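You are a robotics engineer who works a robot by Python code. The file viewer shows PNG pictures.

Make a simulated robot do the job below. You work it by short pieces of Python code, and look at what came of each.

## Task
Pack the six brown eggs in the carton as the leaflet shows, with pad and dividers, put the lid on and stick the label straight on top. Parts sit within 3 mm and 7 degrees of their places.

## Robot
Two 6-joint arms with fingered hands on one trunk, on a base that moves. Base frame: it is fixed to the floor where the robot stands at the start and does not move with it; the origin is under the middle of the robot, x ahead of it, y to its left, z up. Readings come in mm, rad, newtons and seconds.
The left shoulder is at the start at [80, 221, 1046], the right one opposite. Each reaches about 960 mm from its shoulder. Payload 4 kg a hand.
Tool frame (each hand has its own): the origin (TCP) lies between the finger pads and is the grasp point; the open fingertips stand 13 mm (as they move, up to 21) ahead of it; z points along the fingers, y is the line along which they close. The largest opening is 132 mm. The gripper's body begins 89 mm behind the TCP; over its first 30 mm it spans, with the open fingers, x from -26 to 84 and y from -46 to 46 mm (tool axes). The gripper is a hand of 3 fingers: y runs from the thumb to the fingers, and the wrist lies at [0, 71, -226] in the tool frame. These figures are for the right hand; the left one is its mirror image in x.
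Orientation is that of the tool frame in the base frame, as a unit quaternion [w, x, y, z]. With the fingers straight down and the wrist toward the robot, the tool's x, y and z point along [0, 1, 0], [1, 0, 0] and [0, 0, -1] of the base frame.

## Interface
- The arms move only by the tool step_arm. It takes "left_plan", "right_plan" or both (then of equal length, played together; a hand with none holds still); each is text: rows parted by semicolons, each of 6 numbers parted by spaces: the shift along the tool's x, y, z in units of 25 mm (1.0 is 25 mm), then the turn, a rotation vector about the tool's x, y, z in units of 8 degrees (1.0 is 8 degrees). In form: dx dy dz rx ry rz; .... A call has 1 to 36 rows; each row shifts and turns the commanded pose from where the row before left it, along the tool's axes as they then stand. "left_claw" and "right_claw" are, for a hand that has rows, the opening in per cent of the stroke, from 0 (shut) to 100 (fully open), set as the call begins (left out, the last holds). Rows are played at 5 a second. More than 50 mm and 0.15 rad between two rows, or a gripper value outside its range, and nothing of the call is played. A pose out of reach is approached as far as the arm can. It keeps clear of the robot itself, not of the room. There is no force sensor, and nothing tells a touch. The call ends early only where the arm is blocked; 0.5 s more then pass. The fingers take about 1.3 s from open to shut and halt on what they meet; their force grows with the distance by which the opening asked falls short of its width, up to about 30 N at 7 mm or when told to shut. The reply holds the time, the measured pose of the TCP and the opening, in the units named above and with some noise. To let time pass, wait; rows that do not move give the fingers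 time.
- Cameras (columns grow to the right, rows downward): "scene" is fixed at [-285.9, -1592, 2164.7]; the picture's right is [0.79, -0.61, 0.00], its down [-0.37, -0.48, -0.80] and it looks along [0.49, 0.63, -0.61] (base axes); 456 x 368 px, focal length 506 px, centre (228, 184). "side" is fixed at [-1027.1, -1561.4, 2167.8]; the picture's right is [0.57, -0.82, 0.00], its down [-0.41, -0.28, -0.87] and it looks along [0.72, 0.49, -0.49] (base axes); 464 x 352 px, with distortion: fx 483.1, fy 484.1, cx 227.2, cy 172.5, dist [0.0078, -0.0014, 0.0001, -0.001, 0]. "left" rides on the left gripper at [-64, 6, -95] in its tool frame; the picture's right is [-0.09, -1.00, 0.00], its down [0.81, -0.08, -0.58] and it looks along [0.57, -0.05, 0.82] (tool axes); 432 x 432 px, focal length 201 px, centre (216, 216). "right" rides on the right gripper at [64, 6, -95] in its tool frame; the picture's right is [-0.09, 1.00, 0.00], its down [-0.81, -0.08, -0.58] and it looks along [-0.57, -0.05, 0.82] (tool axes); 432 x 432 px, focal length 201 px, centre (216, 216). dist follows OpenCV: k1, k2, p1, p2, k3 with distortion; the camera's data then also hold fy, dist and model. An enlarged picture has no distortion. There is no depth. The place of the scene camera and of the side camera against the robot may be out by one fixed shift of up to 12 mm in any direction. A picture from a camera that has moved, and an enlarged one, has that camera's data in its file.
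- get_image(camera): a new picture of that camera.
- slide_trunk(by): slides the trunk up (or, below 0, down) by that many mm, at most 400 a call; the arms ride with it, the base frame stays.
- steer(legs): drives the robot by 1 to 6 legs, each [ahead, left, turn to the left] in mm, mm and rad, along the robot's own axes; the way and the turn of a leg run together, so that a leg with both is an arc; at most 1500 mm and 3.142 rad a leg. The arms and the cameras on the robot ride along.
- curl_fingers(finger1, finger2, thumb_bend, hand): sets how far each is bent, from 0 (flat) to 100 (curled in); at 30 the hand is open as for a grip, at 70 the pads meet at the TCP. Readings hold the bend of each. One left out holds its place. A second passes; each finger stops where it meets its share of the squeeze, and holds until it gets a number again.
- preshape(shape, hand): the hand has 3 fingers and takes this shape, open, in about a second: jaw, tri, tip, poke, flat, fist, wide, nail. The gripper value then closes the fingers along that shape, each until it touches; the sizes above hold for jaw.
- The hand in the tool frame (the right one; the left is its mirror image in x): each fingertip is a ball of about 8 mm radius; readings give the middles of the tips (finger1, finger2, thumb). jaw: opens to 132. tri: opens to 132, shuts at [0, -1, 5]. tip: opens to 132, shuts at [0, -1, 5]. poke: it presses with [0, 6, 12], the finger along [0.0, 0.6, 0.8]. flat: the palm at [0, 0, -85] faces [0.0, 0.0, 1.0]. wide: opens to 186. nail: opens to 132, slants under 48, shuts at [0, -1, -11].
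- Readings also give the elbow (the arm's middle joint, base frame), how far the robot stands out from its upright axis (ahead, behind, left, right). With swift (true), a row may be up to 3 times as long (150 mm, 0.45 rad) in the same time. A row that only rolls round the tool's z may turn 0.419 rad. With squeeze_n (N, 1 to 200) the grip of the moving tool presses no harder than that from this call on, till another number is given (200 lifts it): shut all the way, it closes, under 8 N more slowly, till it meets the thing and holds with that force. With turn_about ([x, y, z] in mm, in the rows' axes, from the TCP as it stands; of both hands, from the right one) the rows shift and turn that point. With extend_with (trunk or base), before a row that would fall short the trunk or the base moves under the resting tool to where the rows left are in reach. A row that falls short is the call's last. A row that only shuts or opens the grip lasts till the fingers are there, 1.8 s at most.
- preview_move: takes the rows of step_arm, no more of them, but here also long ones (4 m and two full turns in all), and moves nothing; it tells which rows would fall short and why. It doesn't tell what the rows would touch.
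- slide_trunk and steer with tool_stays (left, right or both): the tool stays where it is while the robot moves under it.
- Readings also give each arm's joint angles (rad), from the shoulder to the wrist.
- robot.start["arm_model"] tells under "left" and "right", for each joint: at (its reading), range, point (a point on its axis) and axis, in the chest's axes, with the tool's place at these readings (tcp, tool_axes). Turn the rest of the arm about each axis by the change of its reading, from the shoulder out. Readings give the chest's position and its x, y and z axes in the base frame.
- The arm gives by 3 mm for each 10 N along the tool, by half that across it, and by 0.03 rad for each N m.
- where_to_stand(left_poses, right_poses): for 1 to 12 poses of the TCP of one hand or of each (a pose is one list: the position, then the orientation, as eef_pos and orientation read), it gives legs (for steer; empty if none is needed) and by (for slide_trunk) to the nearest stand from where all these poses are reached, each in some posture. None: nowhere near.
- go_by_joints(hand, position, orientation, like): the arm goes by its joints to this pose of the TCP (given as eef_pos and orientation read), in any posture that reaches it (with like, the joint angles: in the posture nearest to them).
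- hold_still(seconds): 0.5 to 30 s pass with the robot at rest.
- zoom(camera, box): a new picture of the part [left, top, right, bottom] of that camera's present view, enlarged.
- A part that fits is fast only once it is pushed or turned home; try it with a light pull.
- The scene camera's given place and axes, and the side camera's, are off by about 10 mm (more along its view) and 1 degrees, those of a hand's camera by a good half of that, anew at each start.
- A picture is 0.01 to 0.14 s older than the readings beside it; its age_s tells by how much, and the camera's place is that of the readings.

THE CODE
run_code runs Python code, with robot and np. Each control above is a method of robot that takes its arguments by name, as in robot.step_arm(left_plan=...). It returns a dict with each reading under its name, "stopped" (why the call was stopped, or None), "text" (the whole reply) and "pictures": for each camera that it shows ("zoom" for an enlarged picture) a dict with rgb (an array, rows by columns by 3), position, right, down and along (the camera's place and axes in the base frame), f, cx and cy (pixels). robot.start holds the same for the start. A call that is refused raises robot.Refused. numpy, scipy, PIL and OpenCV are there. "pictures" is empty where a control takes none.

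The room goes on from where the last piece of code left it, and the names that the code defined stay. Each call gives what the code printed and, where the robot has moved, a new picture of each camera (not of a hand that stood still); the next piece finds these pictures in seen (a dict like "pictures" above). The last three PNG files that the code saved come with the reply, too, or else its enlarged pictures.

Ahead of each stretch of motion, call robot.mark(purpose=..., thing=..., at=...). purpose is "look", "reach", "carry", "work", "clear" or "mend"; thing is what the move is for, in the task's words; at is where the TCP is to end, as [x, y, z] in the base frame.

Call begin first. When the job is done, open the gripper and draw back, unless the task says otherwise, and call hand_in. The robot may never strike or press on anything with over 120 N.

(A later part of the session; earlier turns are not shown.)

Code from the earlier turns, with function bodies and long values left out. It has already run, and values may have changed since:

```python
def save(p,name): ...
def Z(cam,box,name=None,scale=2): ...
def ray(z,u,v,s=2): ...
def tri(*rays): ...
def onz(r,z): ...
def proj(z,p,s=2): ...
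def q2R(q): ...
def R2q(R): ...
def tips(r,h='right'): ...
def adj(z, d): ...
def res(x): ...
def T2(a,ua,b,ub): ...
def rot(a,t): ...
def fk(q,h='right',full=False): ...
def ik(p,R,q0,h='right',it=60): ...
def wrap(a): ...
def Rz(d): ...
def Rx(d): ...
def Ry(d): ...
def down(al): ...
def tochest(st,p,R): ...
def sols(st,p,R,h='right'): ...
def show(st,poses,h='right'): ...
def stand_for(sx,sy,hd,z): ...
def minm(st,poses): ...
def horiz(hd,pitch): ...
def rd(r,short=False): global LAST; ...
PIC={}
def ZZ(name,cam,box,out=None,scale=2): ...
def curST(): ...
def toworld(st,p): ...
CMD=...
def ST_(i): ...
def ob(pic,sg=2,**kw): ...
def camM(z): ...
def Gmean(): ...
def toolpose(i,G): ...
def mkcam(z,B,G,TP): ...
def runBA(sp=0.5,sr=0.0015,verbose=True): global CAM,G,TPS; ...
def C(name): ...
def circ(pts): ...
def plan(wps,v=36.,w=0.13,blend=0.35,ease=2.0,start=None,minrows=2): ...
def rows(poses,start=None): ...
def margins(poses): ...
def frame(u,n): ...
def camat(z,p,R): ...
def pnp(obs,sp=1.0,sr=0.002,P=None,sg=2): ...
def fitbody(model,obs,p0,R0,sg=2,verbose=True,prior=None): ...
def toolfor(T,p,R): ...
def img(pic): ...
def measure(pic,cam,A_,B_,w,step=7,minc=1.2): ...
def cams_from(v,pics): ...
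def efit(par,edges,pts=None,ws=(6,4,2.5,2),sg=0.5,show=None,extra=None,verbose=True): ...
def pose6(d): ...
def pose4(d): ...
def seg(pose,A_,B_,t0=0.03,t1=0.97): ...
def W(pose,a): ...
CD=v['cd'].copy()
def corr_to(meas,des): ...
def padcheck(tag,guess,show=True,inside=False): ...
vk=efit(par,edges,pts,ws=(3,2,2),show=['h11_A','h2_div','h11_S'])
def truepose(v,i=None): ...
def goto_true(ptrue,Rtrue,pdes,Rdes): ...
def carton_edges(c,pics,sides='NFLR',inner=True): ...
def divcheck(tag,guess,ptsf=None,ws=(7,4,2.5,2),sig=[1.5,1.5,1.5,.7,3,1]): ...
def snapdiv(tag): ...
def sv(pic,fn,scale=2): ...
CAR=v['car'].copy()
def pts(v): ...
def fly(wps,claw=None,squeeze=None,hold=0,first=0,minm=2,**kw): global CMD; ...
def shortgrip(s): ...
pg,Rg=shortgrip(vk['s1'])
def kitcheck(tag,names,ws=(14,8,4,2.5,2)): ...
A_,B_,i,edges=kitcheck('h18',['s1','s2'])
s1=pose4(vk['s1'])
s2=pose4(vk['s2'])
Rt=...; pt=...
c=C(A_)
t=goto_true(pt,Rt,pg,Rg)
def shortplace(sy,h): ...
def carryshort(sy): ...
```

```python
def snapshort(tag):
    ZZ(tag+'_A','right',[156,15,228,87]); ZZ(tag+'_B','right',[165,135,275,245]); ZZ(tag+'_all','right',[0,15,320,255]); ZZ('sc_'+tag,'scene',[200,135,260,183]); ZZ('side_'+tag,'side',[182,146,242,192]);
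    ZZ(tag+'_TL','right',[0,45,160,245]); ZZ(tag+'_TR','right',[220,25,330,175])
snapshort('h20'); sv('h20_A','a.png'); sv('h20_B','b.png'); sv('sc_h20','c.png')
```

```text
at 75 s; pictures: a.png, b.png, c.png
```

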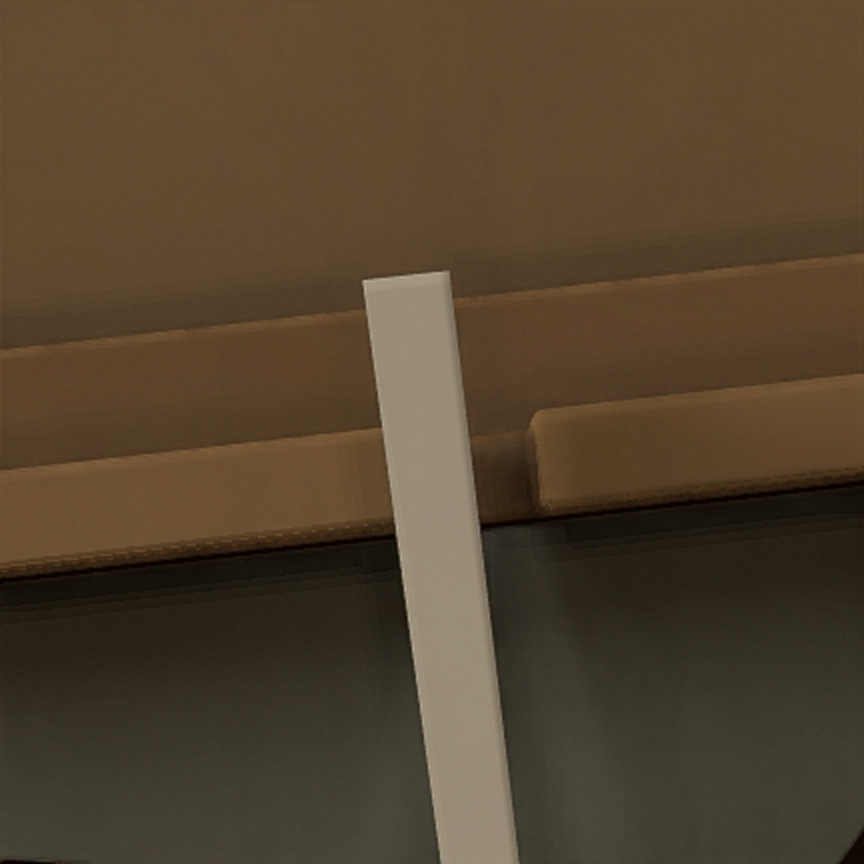

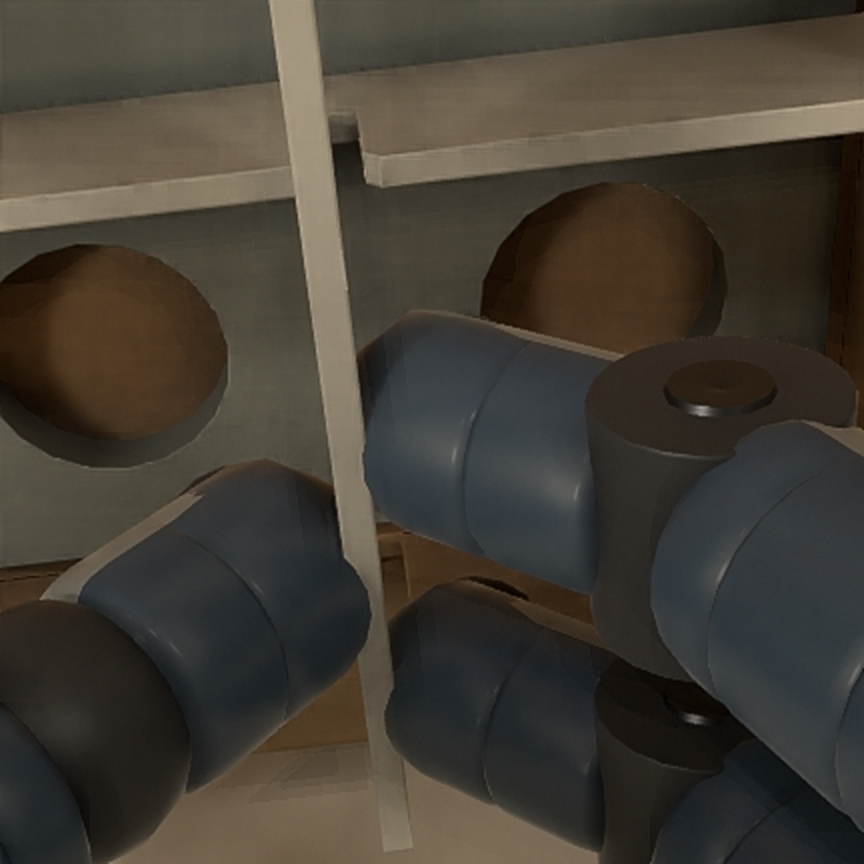

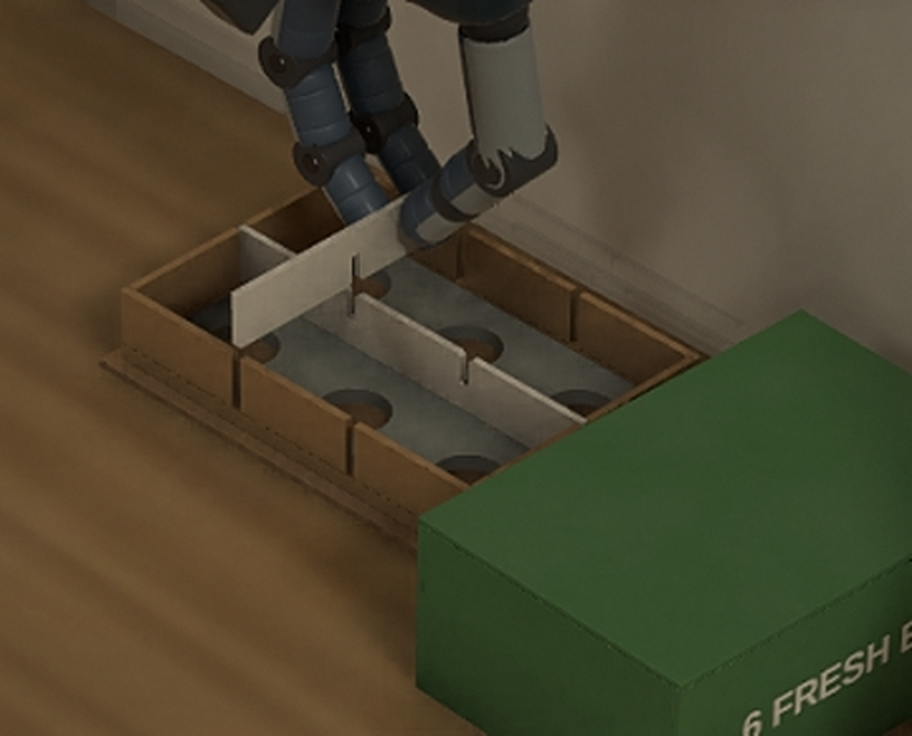

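```python
def shortcheck(tag,guess,pa,pb,ws=(6,4,2.5,2),sig=[2,2,2,.7,2,1],sp=3):
    A_,B_,AL,S1,S2,TL,TR=[tag+'_A',tag+'_B',tag+'_all','sc_'+tag,'side_'+tag,tag+'_TL',tag+'_TR']
    i=PIC[A_]['state']; t=1.25; L=50.05; H=20
    def edges(v,lev=1):
        c=pose4(v['car']); po=pose6(v['div']); a,b,w=CD; E=[]
        def e(pics,po,a,b,*tt):
            for k in pics: E.append((k,)+seg(po,a,b,*tt))
        for tt in ((0.04,0.29),(0.38,0.62),(0.71,0.96)):
            e([TL,TR,A_],c,(-a,-b,0),(-a,b,0),*tt); e([TL,TR,A_],c,(-a+w,-b,0),(-a+w,b,0),*tt)
            lg=(W(c,(v['lg'][0],v['lg'][1],v['lg'][2])),c[1]@Rz(v['lg'][3])); e([TL,TR,B_],lg,(t,-b,0),(t,b,0),*tt)
        for tt in ((0.05,0.44),(0.56,0.95)):
            e([TL],c,(-a,-b,0),(a,-b,0),*tt); e([TL],c,(-a,-b+w,0),(a,-b+w,0),*tt)
        e([TR],c,(-a,b,0),(a,b,0),0.05,0.44); e([TR],c,(-a,b-w,0),(a,b-w,0),0.05,0.44)
        e([A_,B_],po,(-t,-L,0),(-t,L,0),0.45,0.98)
        e([S1],po,(t,-L,0),(t,L,0),0.45,0.97); e([S1],po,(-t,-L,-H),(-t,L,-H),0.56,0.95); e([S1,S2],po,(t,L,-1),(t,L,-H+2))
        return E
    def pts(v):
        po=pose6(v['div'])
        return [(A_,W(po,(-t,L,0)),pa[0],sp),(A_,W(po,(t,L,0)),pa[1],sp),(B_,W(po,(0,-L,0)),pb,sp)]
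    def pts0(v):
        c=pose4(v['car']); a,b,w=CD
        return pts(v)+[(k,W(c,x),uv,6) for k,x,uv in CORN]
    par={'car':(CAR,[.3,.3,.3,.08]),'lg':([0.5,0,0,0],[.4,.3,.3,.3]),'div':(guess,sig),'st%d'%i:(np.zeros(6),[.2,.2,.2,2,2,2]),'scene':([0.2,-0.05],.25),'side':([0.4,0.3],.25)}
    v=efit(par,edges,pts0,ws=ws,show=[TL,TR,S1])
    c=pose4(v['car']); po=pose6(v['div'])
    print('bottom ends in carton frame',[(c[1].T@(W(po,(0,s*L,-H))-c[0])).round(2).tolist() for s in (1,0,-1)])
    return v
def full2(pic,box,u,v_):
    z=PIC[pic]; s=z['f']/201.1
    return (2*(z['cx']+(u-216)*s),2*(z['cy']+(v_-216)*s))
a,b,w=CD
CORN=[('h20_TR',(-a,b,0),full2('h20_TR',None,306,37.5)),('h20_TL',(a,-b,0),full2('h20_TL',None,85,237)),('h20_A',(-a,26.1,0),(534,412))]
g=W(pose4(CAR),(0,23,25))
v=shortcheck('h20',[g[0],g[1],g[2],CAR[3]+90,0,0],[(364,282),(446,271)],(399,851))
c=pose4(v['car']); cs=cams_from(v,['h20_A','h20_B'])
for k,uv,z_ in (('h20_A',(531,415),0),('h20_A',(539,510),0),('h20_B',(363,155),-1.3),('h20_B',(367,182),-1.3)): print(k,(c[1].T@(onz(ray(cs[k],*uv),c[0][2]+z_)-c[0])).round(2).tolist())
```

```text
car [917.85, -111.53, 829.22, 7.05] +- [0.26, 0.26, 0.28, 0.08]
  lg [0.36, -0.0, -0.03, 0.04] +- [0.12, 0.3, 0.29, 0.07]
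  div [912.58, -89.67, 855.07, 97.0, 0.69, -0.3] +- [0.25, 0.28, 0.32, 0.09, 0.75, 0.36]
  st27 [-0.01, 0.02, 0.08, -0.09, 1.34, -0.1] +- [0.15, 0.08, 0.08, 0.26, 0.28, 0.3]
  scene [0.22, 0.08] +- [0.23, 0.22]
  side [0.4, 0.21] +- [0.25, 0.21]
  edges [-0.21, None, None, 0.78, None, None, 0.23, None, None, -0.1, None, -0.1, 0.76, None, -0.99, -0.1, None, -0.15, None, -0.09, -0.16, None, 1.19, 0.25, None, 0.05, 0.0, -0.06, -0.05, -0.0, 0.03, 0.27, -0.22, 0.03, -0.01, 0.03, -0.01, 0.13, -0.1]
bottom ends in carton frame [[-52.49, 22.14, 5.59], [-2.44, 22.1, 5.85], [47.61, 22.06, 6.1]]
h20_A [-50.07, 26.04, 0.0]
h20_A [-47.25, 25.96, 0.0]
h20_B [-0.66, 25.96, -1.3]
h20_B [1.53, 26.05, -1.3]
at 75 s; pictures: a.png, b.png, c.png
```

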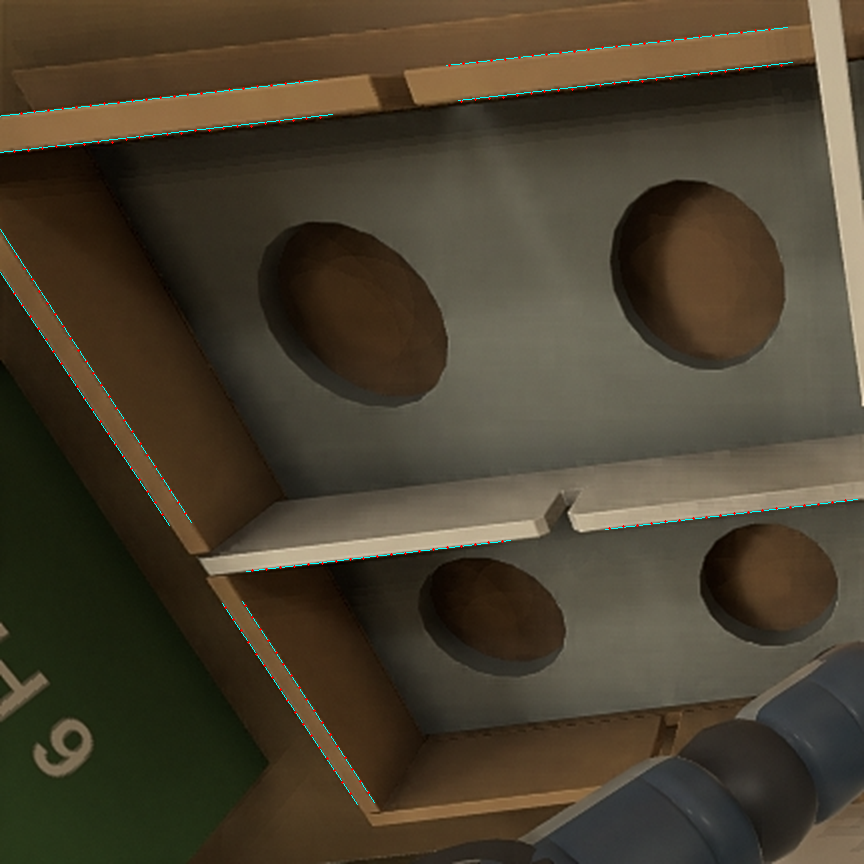

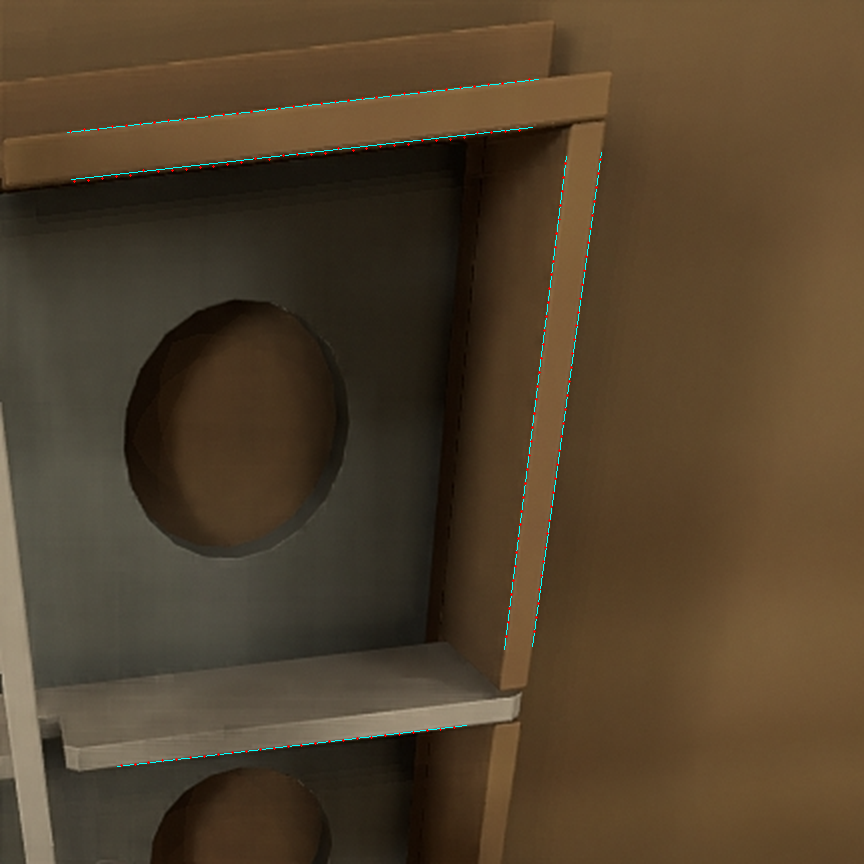

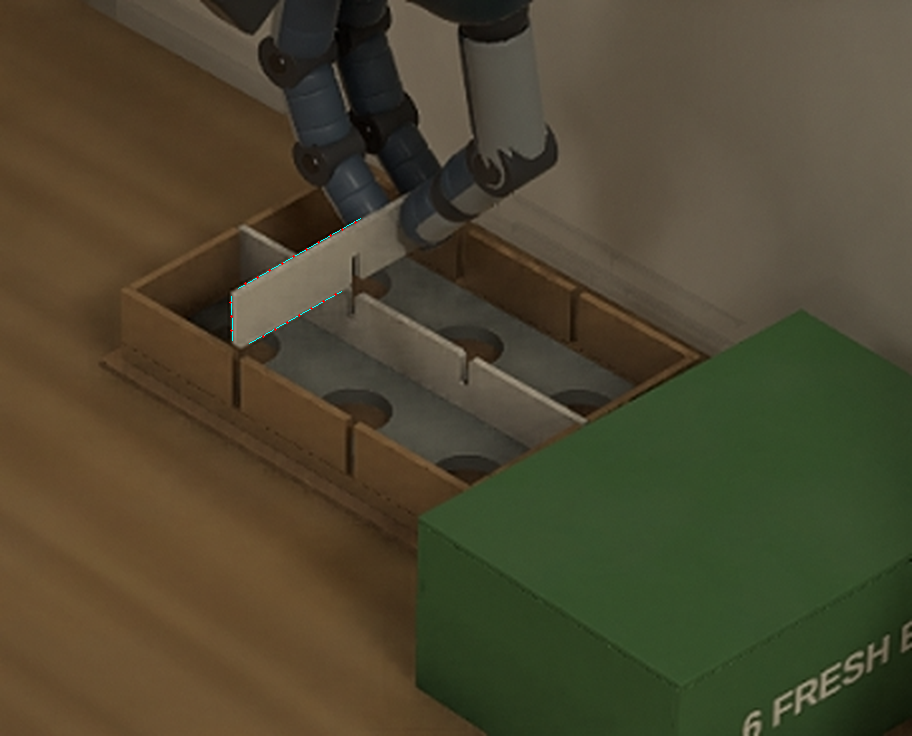

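```python
def shortaim(v,sy,h,pitch=None):
    d=v['div'].copy()
    if pitch is not None: d[4]=pitch
    return corr_to(pose6(d),(W(pose4(v['car']),(0.2,sy,h)),Rz(v['car'][3]+90)))
t=shortaim(v,24.2,22,0.3)
r=fly([t+(3,)],w=0.04)
snapshort('h21'); CORN=[]
g=W(pose4(CAR),(0.2,24.2,22))
v=shortcheck('h21',[g[0],g[1],g[2],CAR[3]+90,0,0],[(364,282),(446,271)],(399,851),ws=(16,9,5,2.5,2),sig=[1,1,1,.5,1,.5])
sv('h21_A','a.png'); sv('h21_B','b.png')
```

```text
t 76.2 stopped None p [942.2, -83.8, 850.0] alpha 97.1 z [0.032, 0.092, -0.995] w 0.2
 q [-9.0, 22.0, 0.0, 56.0, -33.0, -91.0, -63.0] tips [[11.8, 6.0, 5.3], [-11.6, 7.5, 4.9], [0.3, -8.3, 2.9]] bend [71.0, 71.0, 71.0] chest [335.0, -111.2, 1521.1] base [330.9, -111.8, 0.363]
 err [ 0.9 -0.8 -0.2] [-0.31, 0.17, 0.03] rows 4 margin (23, 4)
  car [917.7, -111.47, 829.26, 7.06] +- [0.3, 0.26, 0.27, 0.07]
  lg [0.41, 0.0, -0.02, -0.05] +- [0.12, 0.3, 0.29, 0.09]
  div [915.4, -87.89, 850.72, 97.01, 0.19, 0.04] +- [0.3, 0.29, 0.32, 0.09, 0.64, 0.31]
  st28 [0.13, 0.05, 0.05, -1.09, 0.19, -0.96] +- [0.18, 0.09, 0.08, 0.3, 0.29, 0.31]
  scene [0.27, 0.19] +- [0.23, 0.26]
  side [0.4, 0.21] +- [0.25, 0.21]
  edges [0.03, None, None, 0.19, None, None, 0.22, None, None, 0.08, None, 0.22, 0.1, None, -1.04, -0.11, None, -0.15, None, -0.02, 0.08, None, 0.07, 0.25, None, 0.06, 0.08, -0.0, 0.04, -0.07, 0.04, 0.23, -0.24, 0.03, -0.02, 0.02, -0.05, 0.18, -0.11]
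bottom ends in carton frame [[-49.45, 23.66, 1.5], [0.6, 23.62, 1.47], [50.65, 23.58, 1.44]]
at 76 s; pictures: scene, right, side, c.png, a.png, b.png
```

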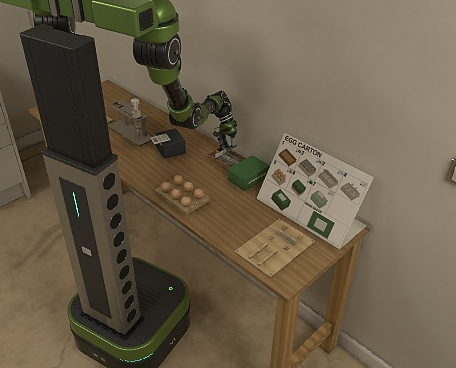

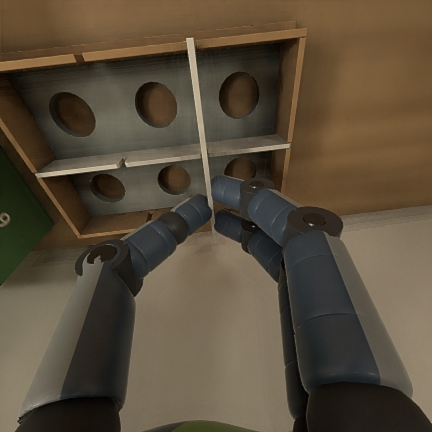

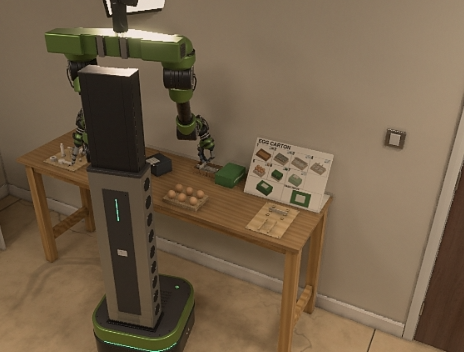

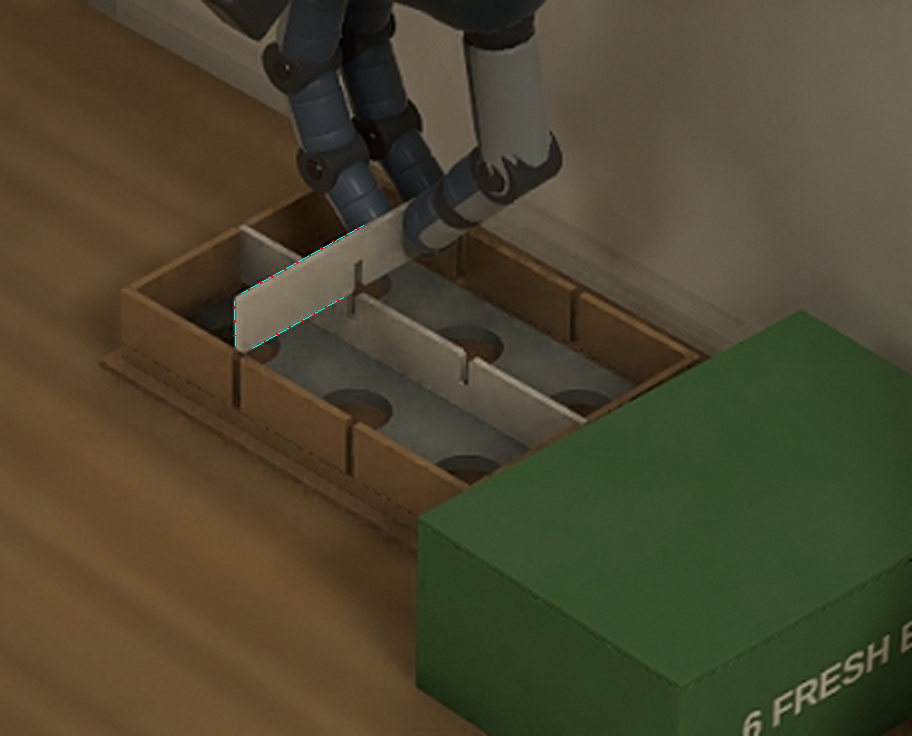

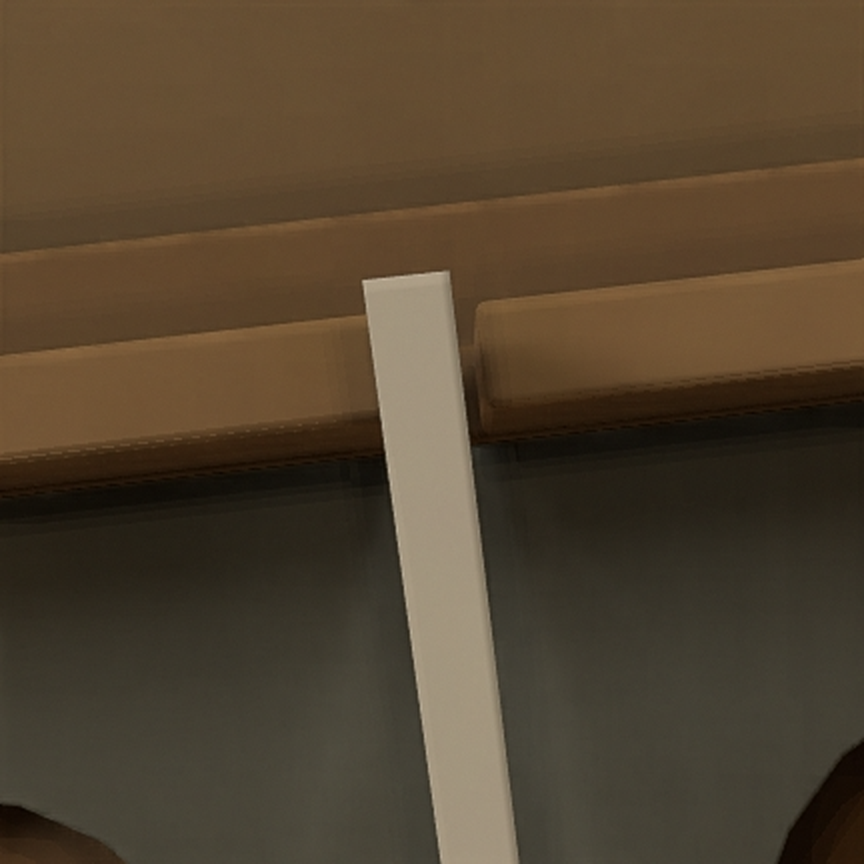

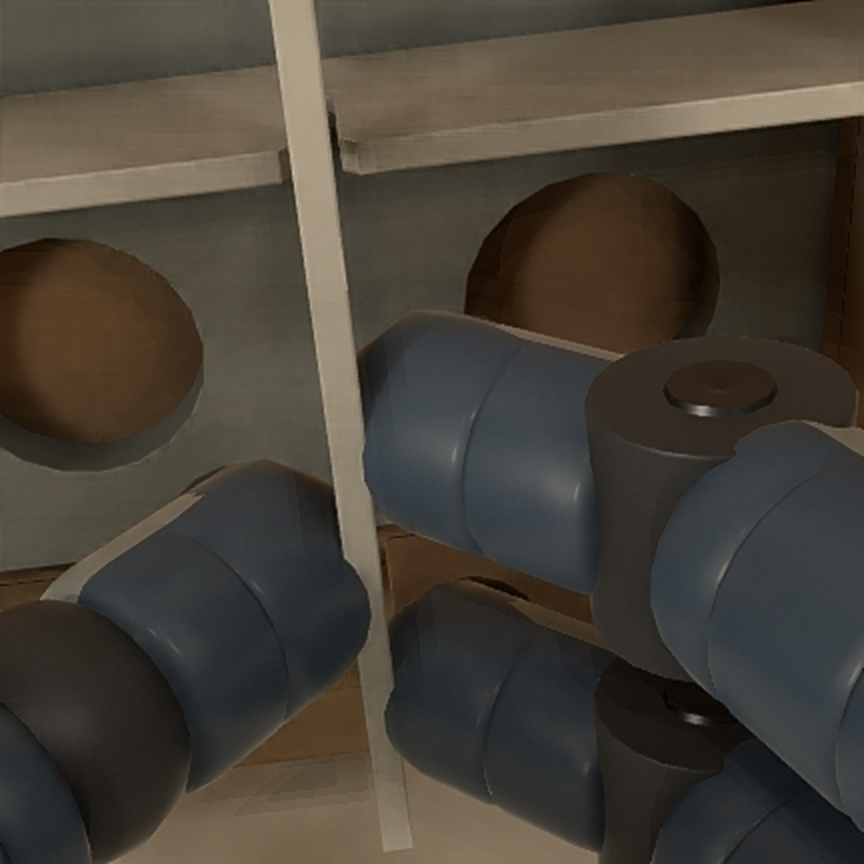

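```python
t=shortaim(v,24.2,21.2,0.2)
r=fly([t+(0.5,),(t[0]-[0,0,7.2],t[1],2.4)],ease=0.8)
snapshort('h22')
g=W(pose4(CAR),(0.2,24.2,14))
v=shortcheck('h22',[g[0],g[1],g[2],CAR[3]+90,0,0],[(364,282),(446,271)],(399,851),ws=(16,9,5,2.5,2),sig=[1,1,1,.5,1,.5],sp=8)
sv('h22_A','a.png'); sv('h22_B','b.png')
```

```text
t 77.8 stopped None p [940.1, -83.2, 842.6] alpha 97.1 z [0.04, 0.096, -0.995] w 0.2
 q [-9.0, 23.0, 0.0, 54.0, -33.0, -90.0, -62.0] tips [[11.8, 6.0, 5.3], [-11.6, 7.5, 4.9], [0.3, -8.3, 2.9]] bend [71.0, 71.0, 71.0] chest [335.0, -111.2, 1521.1] base [330.9, -111.8, 0.363]
 err [-0.7 -0.7 -0.2] [-0.26, -0.26, -0.03] rows 6 margin (24, 4)
  car [917.81, -111.49, 829.23, 7.05] +- [0.26, 0.25, 0.29, 0.08]
  lg [0.41, 0.0, -0.02, -0.03] +- [0.13, 0.3, 0.29, 0.09]
  div [914.81, -87.46, 843.32, 97.05, -0.18, 0.04] +- [0.27, 0.28, 0.37, 0.09, 0.63, 0.35]
  st29 [0.14, 0.15, 0.09, -0.43, 0.14, 0.21] +- [0.18, 0.09, 0.08, 0.26, 0.28, 0.33]
  scene [0.22, 0.11] +- [0.23, 0.23]
  side [0.4, 0.24] +- [0.25, 0.2]
  edges [-0.03, None, None, 0.24, None, None, 0.23, None, None, 0.05, None, 0.2, 0.16, None, -1.19, -0.13, None, -0.22, None, -0.02, 0.06, None, 0.12, 0.22, None, 0.11, 0.16, 0.0, -0.02, -0.06, 0.06, 0.23, -0.25, 0.01, -0.01, -0.03, -0.01, 0.26, -0.07]
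bottom ends in carton frame [[-50.09, 24.28, -5.88], [-0.04, 24.28, -5.91], [50.01, 24.28, -5.95]]
at 78 s; pictures: scene, right, side, c.png, a.png, b.png
```

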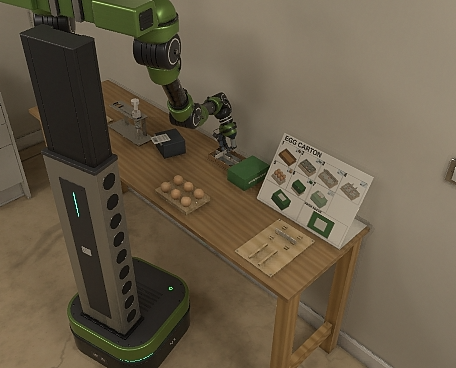

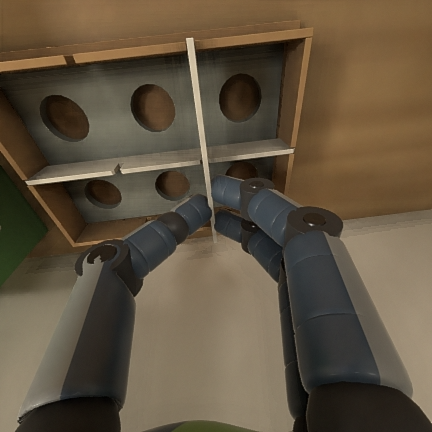

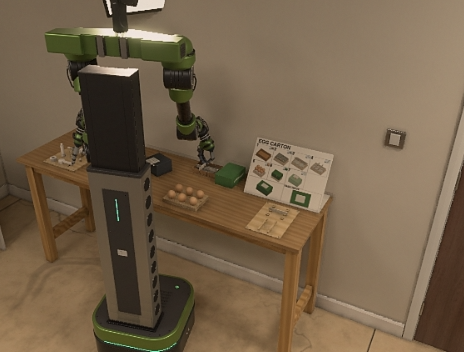

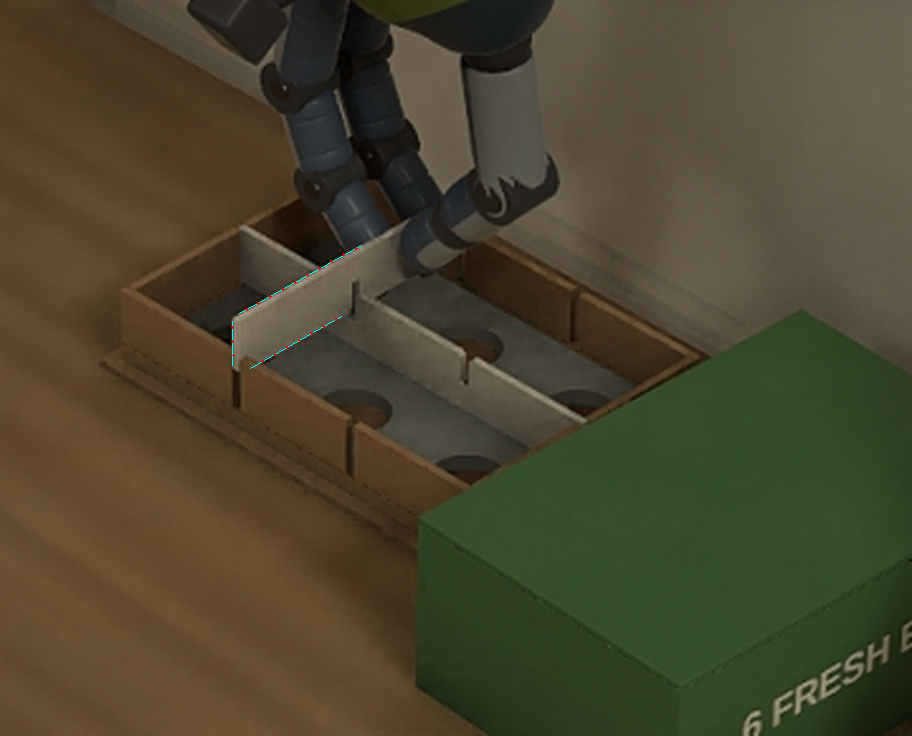

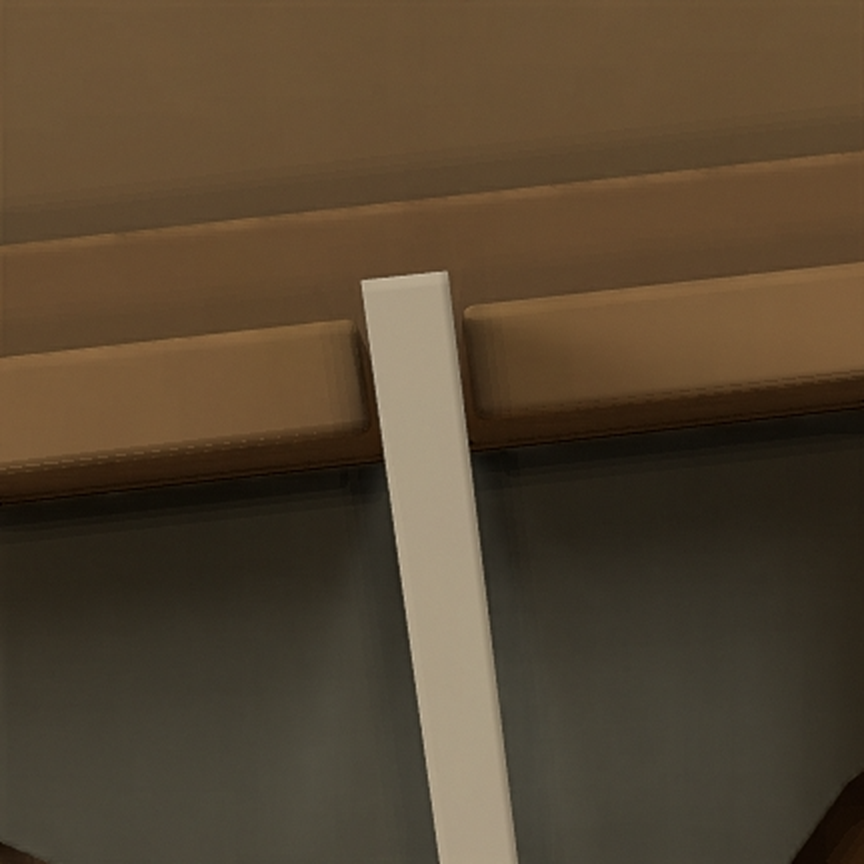

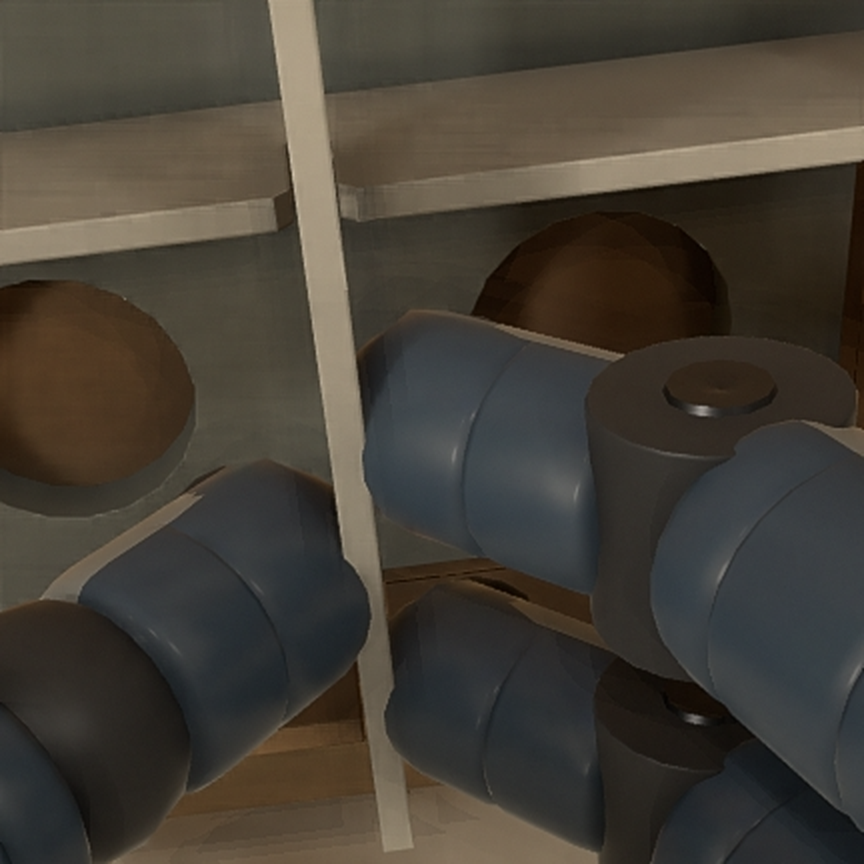

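```python
r=fly([(CMD[0]+[0.25,-0.05,-14.9],CMD[1],4)],ease=1.5)
snapshort('h23'); sv('h23_A','a.png'); sv('h23_B','b.png'); sv('side_h23','c.png')
```

```text
t 79.2 stopped None p [941.1, -84.2, 830.1] alpha 97.1 z [0.04, 0.096, -0.995] w 0.2
 q [-9.0, 24.0, 0.0, 50.0, -33.0, -87.0, -60.0] tips [[11.8, 6.0, 5.3], [-11.6, 7.5, 4.9], [0.3, -8.3, 2.9]] bend [71.0, 71.0, 71.0] chest [335.0, -111.2, 1521.1] base [330.9, -111.8, 0.363]
 err [ 0.1 -1.7  2.2] [-0.26, -0.26, -0.03] rows 6 margin (26, 4)
at 79 s; pictures: scene, right, side, a.png, b.png, c.png
```

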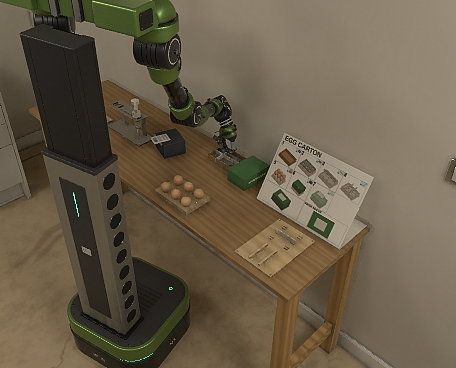

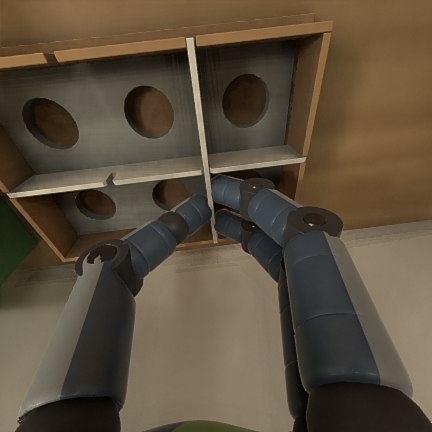

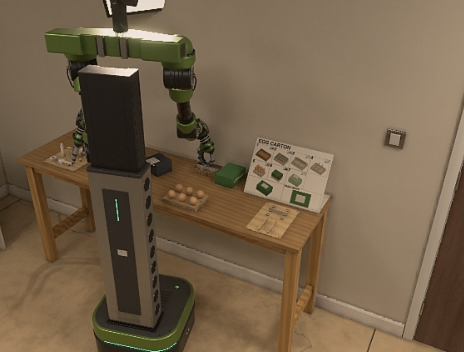

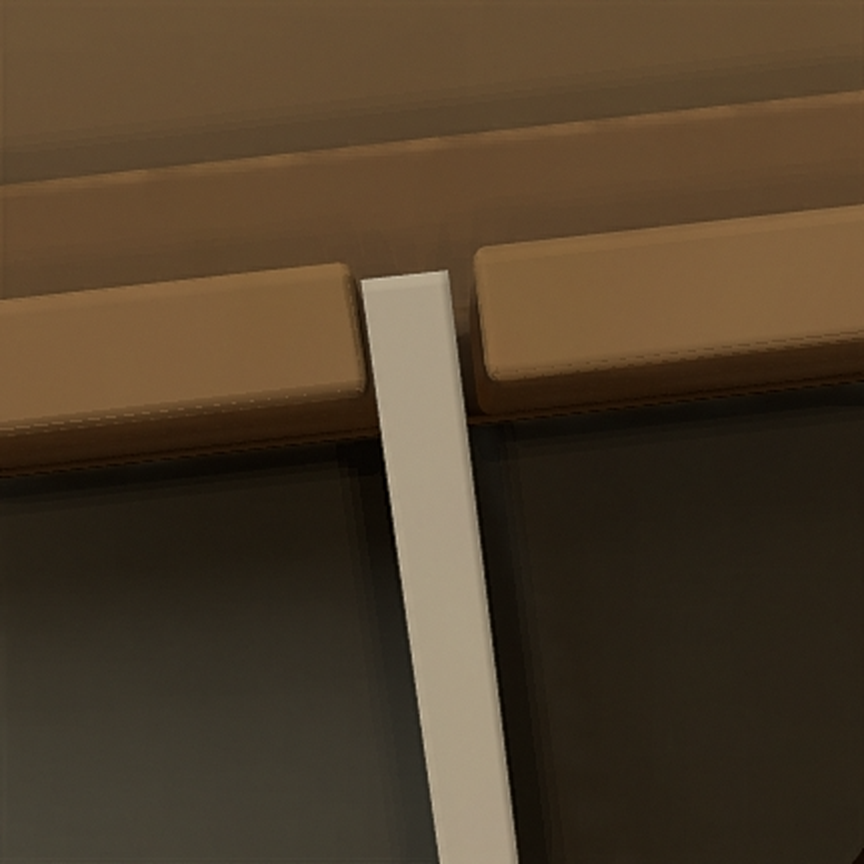

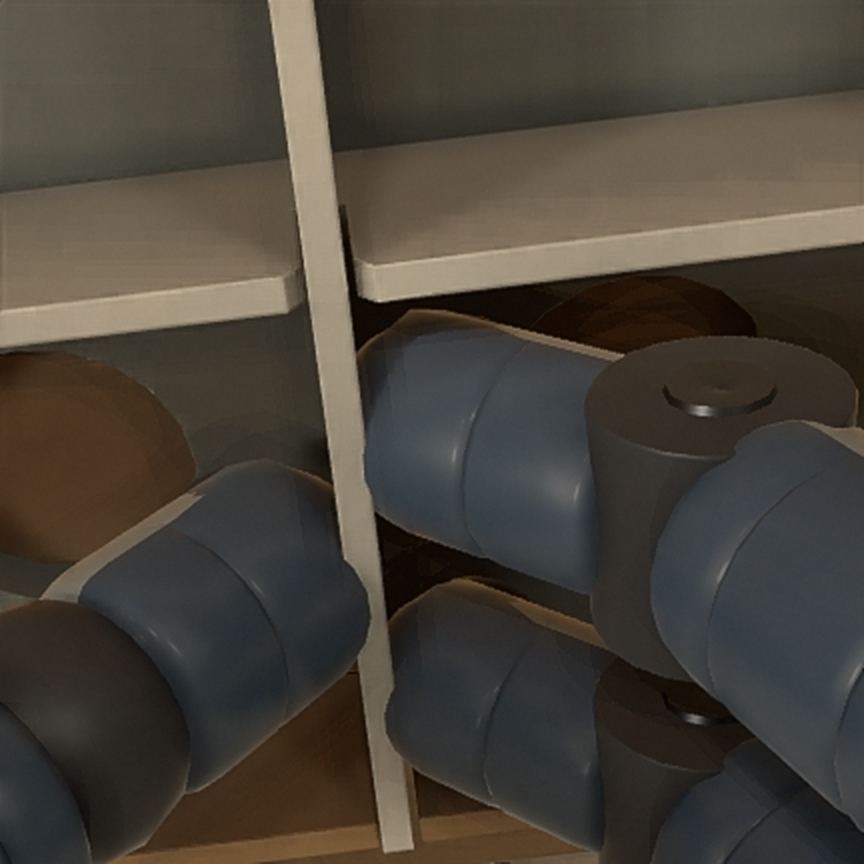

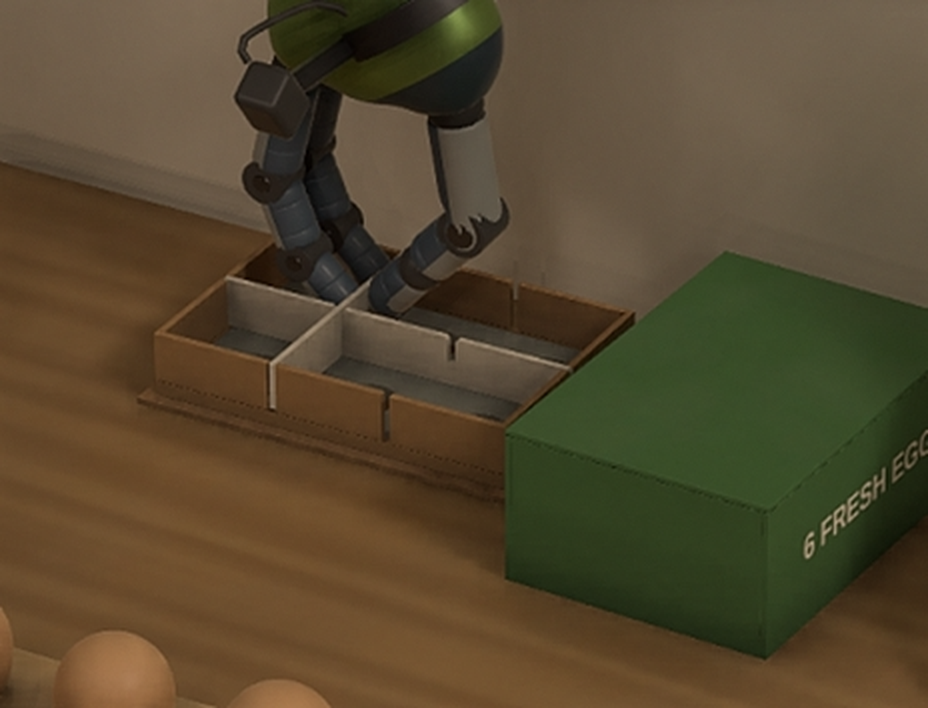

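```python
HOME1=[CMD[0].copy(),CMD[1].copy()]
pg,Rg=shortgrip(vk['s2']); c0=CMD[0].copy()
robot.mark(purpose="clear",thing="short divider",at=(c0+[0,0,30]).tolist())
r=fly([(c0+[0,0,30],CMD[1],18)],claw=12,first=1,ease=1.5)
wps=[(np.array([905,-140,886]),down(95)@Ry(-3)),(np.array([805,-330,891]),down(82)),(np.array([778,-560,875]),down(35)@Rx(-5)),(pg+[0,4,38],Rg),(pg+[0,0,22],Rg,15)]
robot.mark(purpose="reach",thing="second short divider",at=pg.tolist())
r=fly(wps)
ZZ('h24_A','right',[125,15,265,155],'a.png'); ZZ('h24_B','right',[150,140,260,250],'b.png'); ZZ('h24_S','right',[250,180,350,280]); ZZ('sc_h24','scene',[200,135,260,183],'c.png')
```

```text
t 81.4 stopped None p [939.9, -84.2, 858.0] alpha 97.1 z [0.04, 0.098, -0.994] w 17.4
 q [-9.0, 22.0, 0.0, 58.0, -33.0, -92.0, -64.0] tips [[12.5, 16.7, 5.8], [-11.6, 16.2, 5.0], [-0.5, -17.1, 4.2]] bend [65.0, 65.0, 65.0] chest [335.0, -111.2, 1521.1] base [330.9, -111.8, 0.363]
 err [-1.1 -1.7  0.1] [-0.14, -0.25, -0.03] rows 5 margin (23, 4)
t 86.9 stopped None p [775.1, -678.6, 850.0] alpha 6.6 z [0.094, -0.041, -0.995] w 17.4
 q [69.0, 22.0, 0.0, 57.0, -30.0, -98.0, -52.0] tips [[12.5, 16.7, 5.8], [-11.6, 16.2, 5.0], [-0.5, -17.1, 4.2]] bend [65.0, 65.0, 65.0] chest [333.3, -112.8, 1519.4] base [330.9, -111.8, 0.363]
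 err [0.3 0.2 1.1] [0.03, -0.1, 0.16] rows 22 margin (12, 4)
at 87 s; pictures: scene, right, side, a.png, b.png, c.png
```

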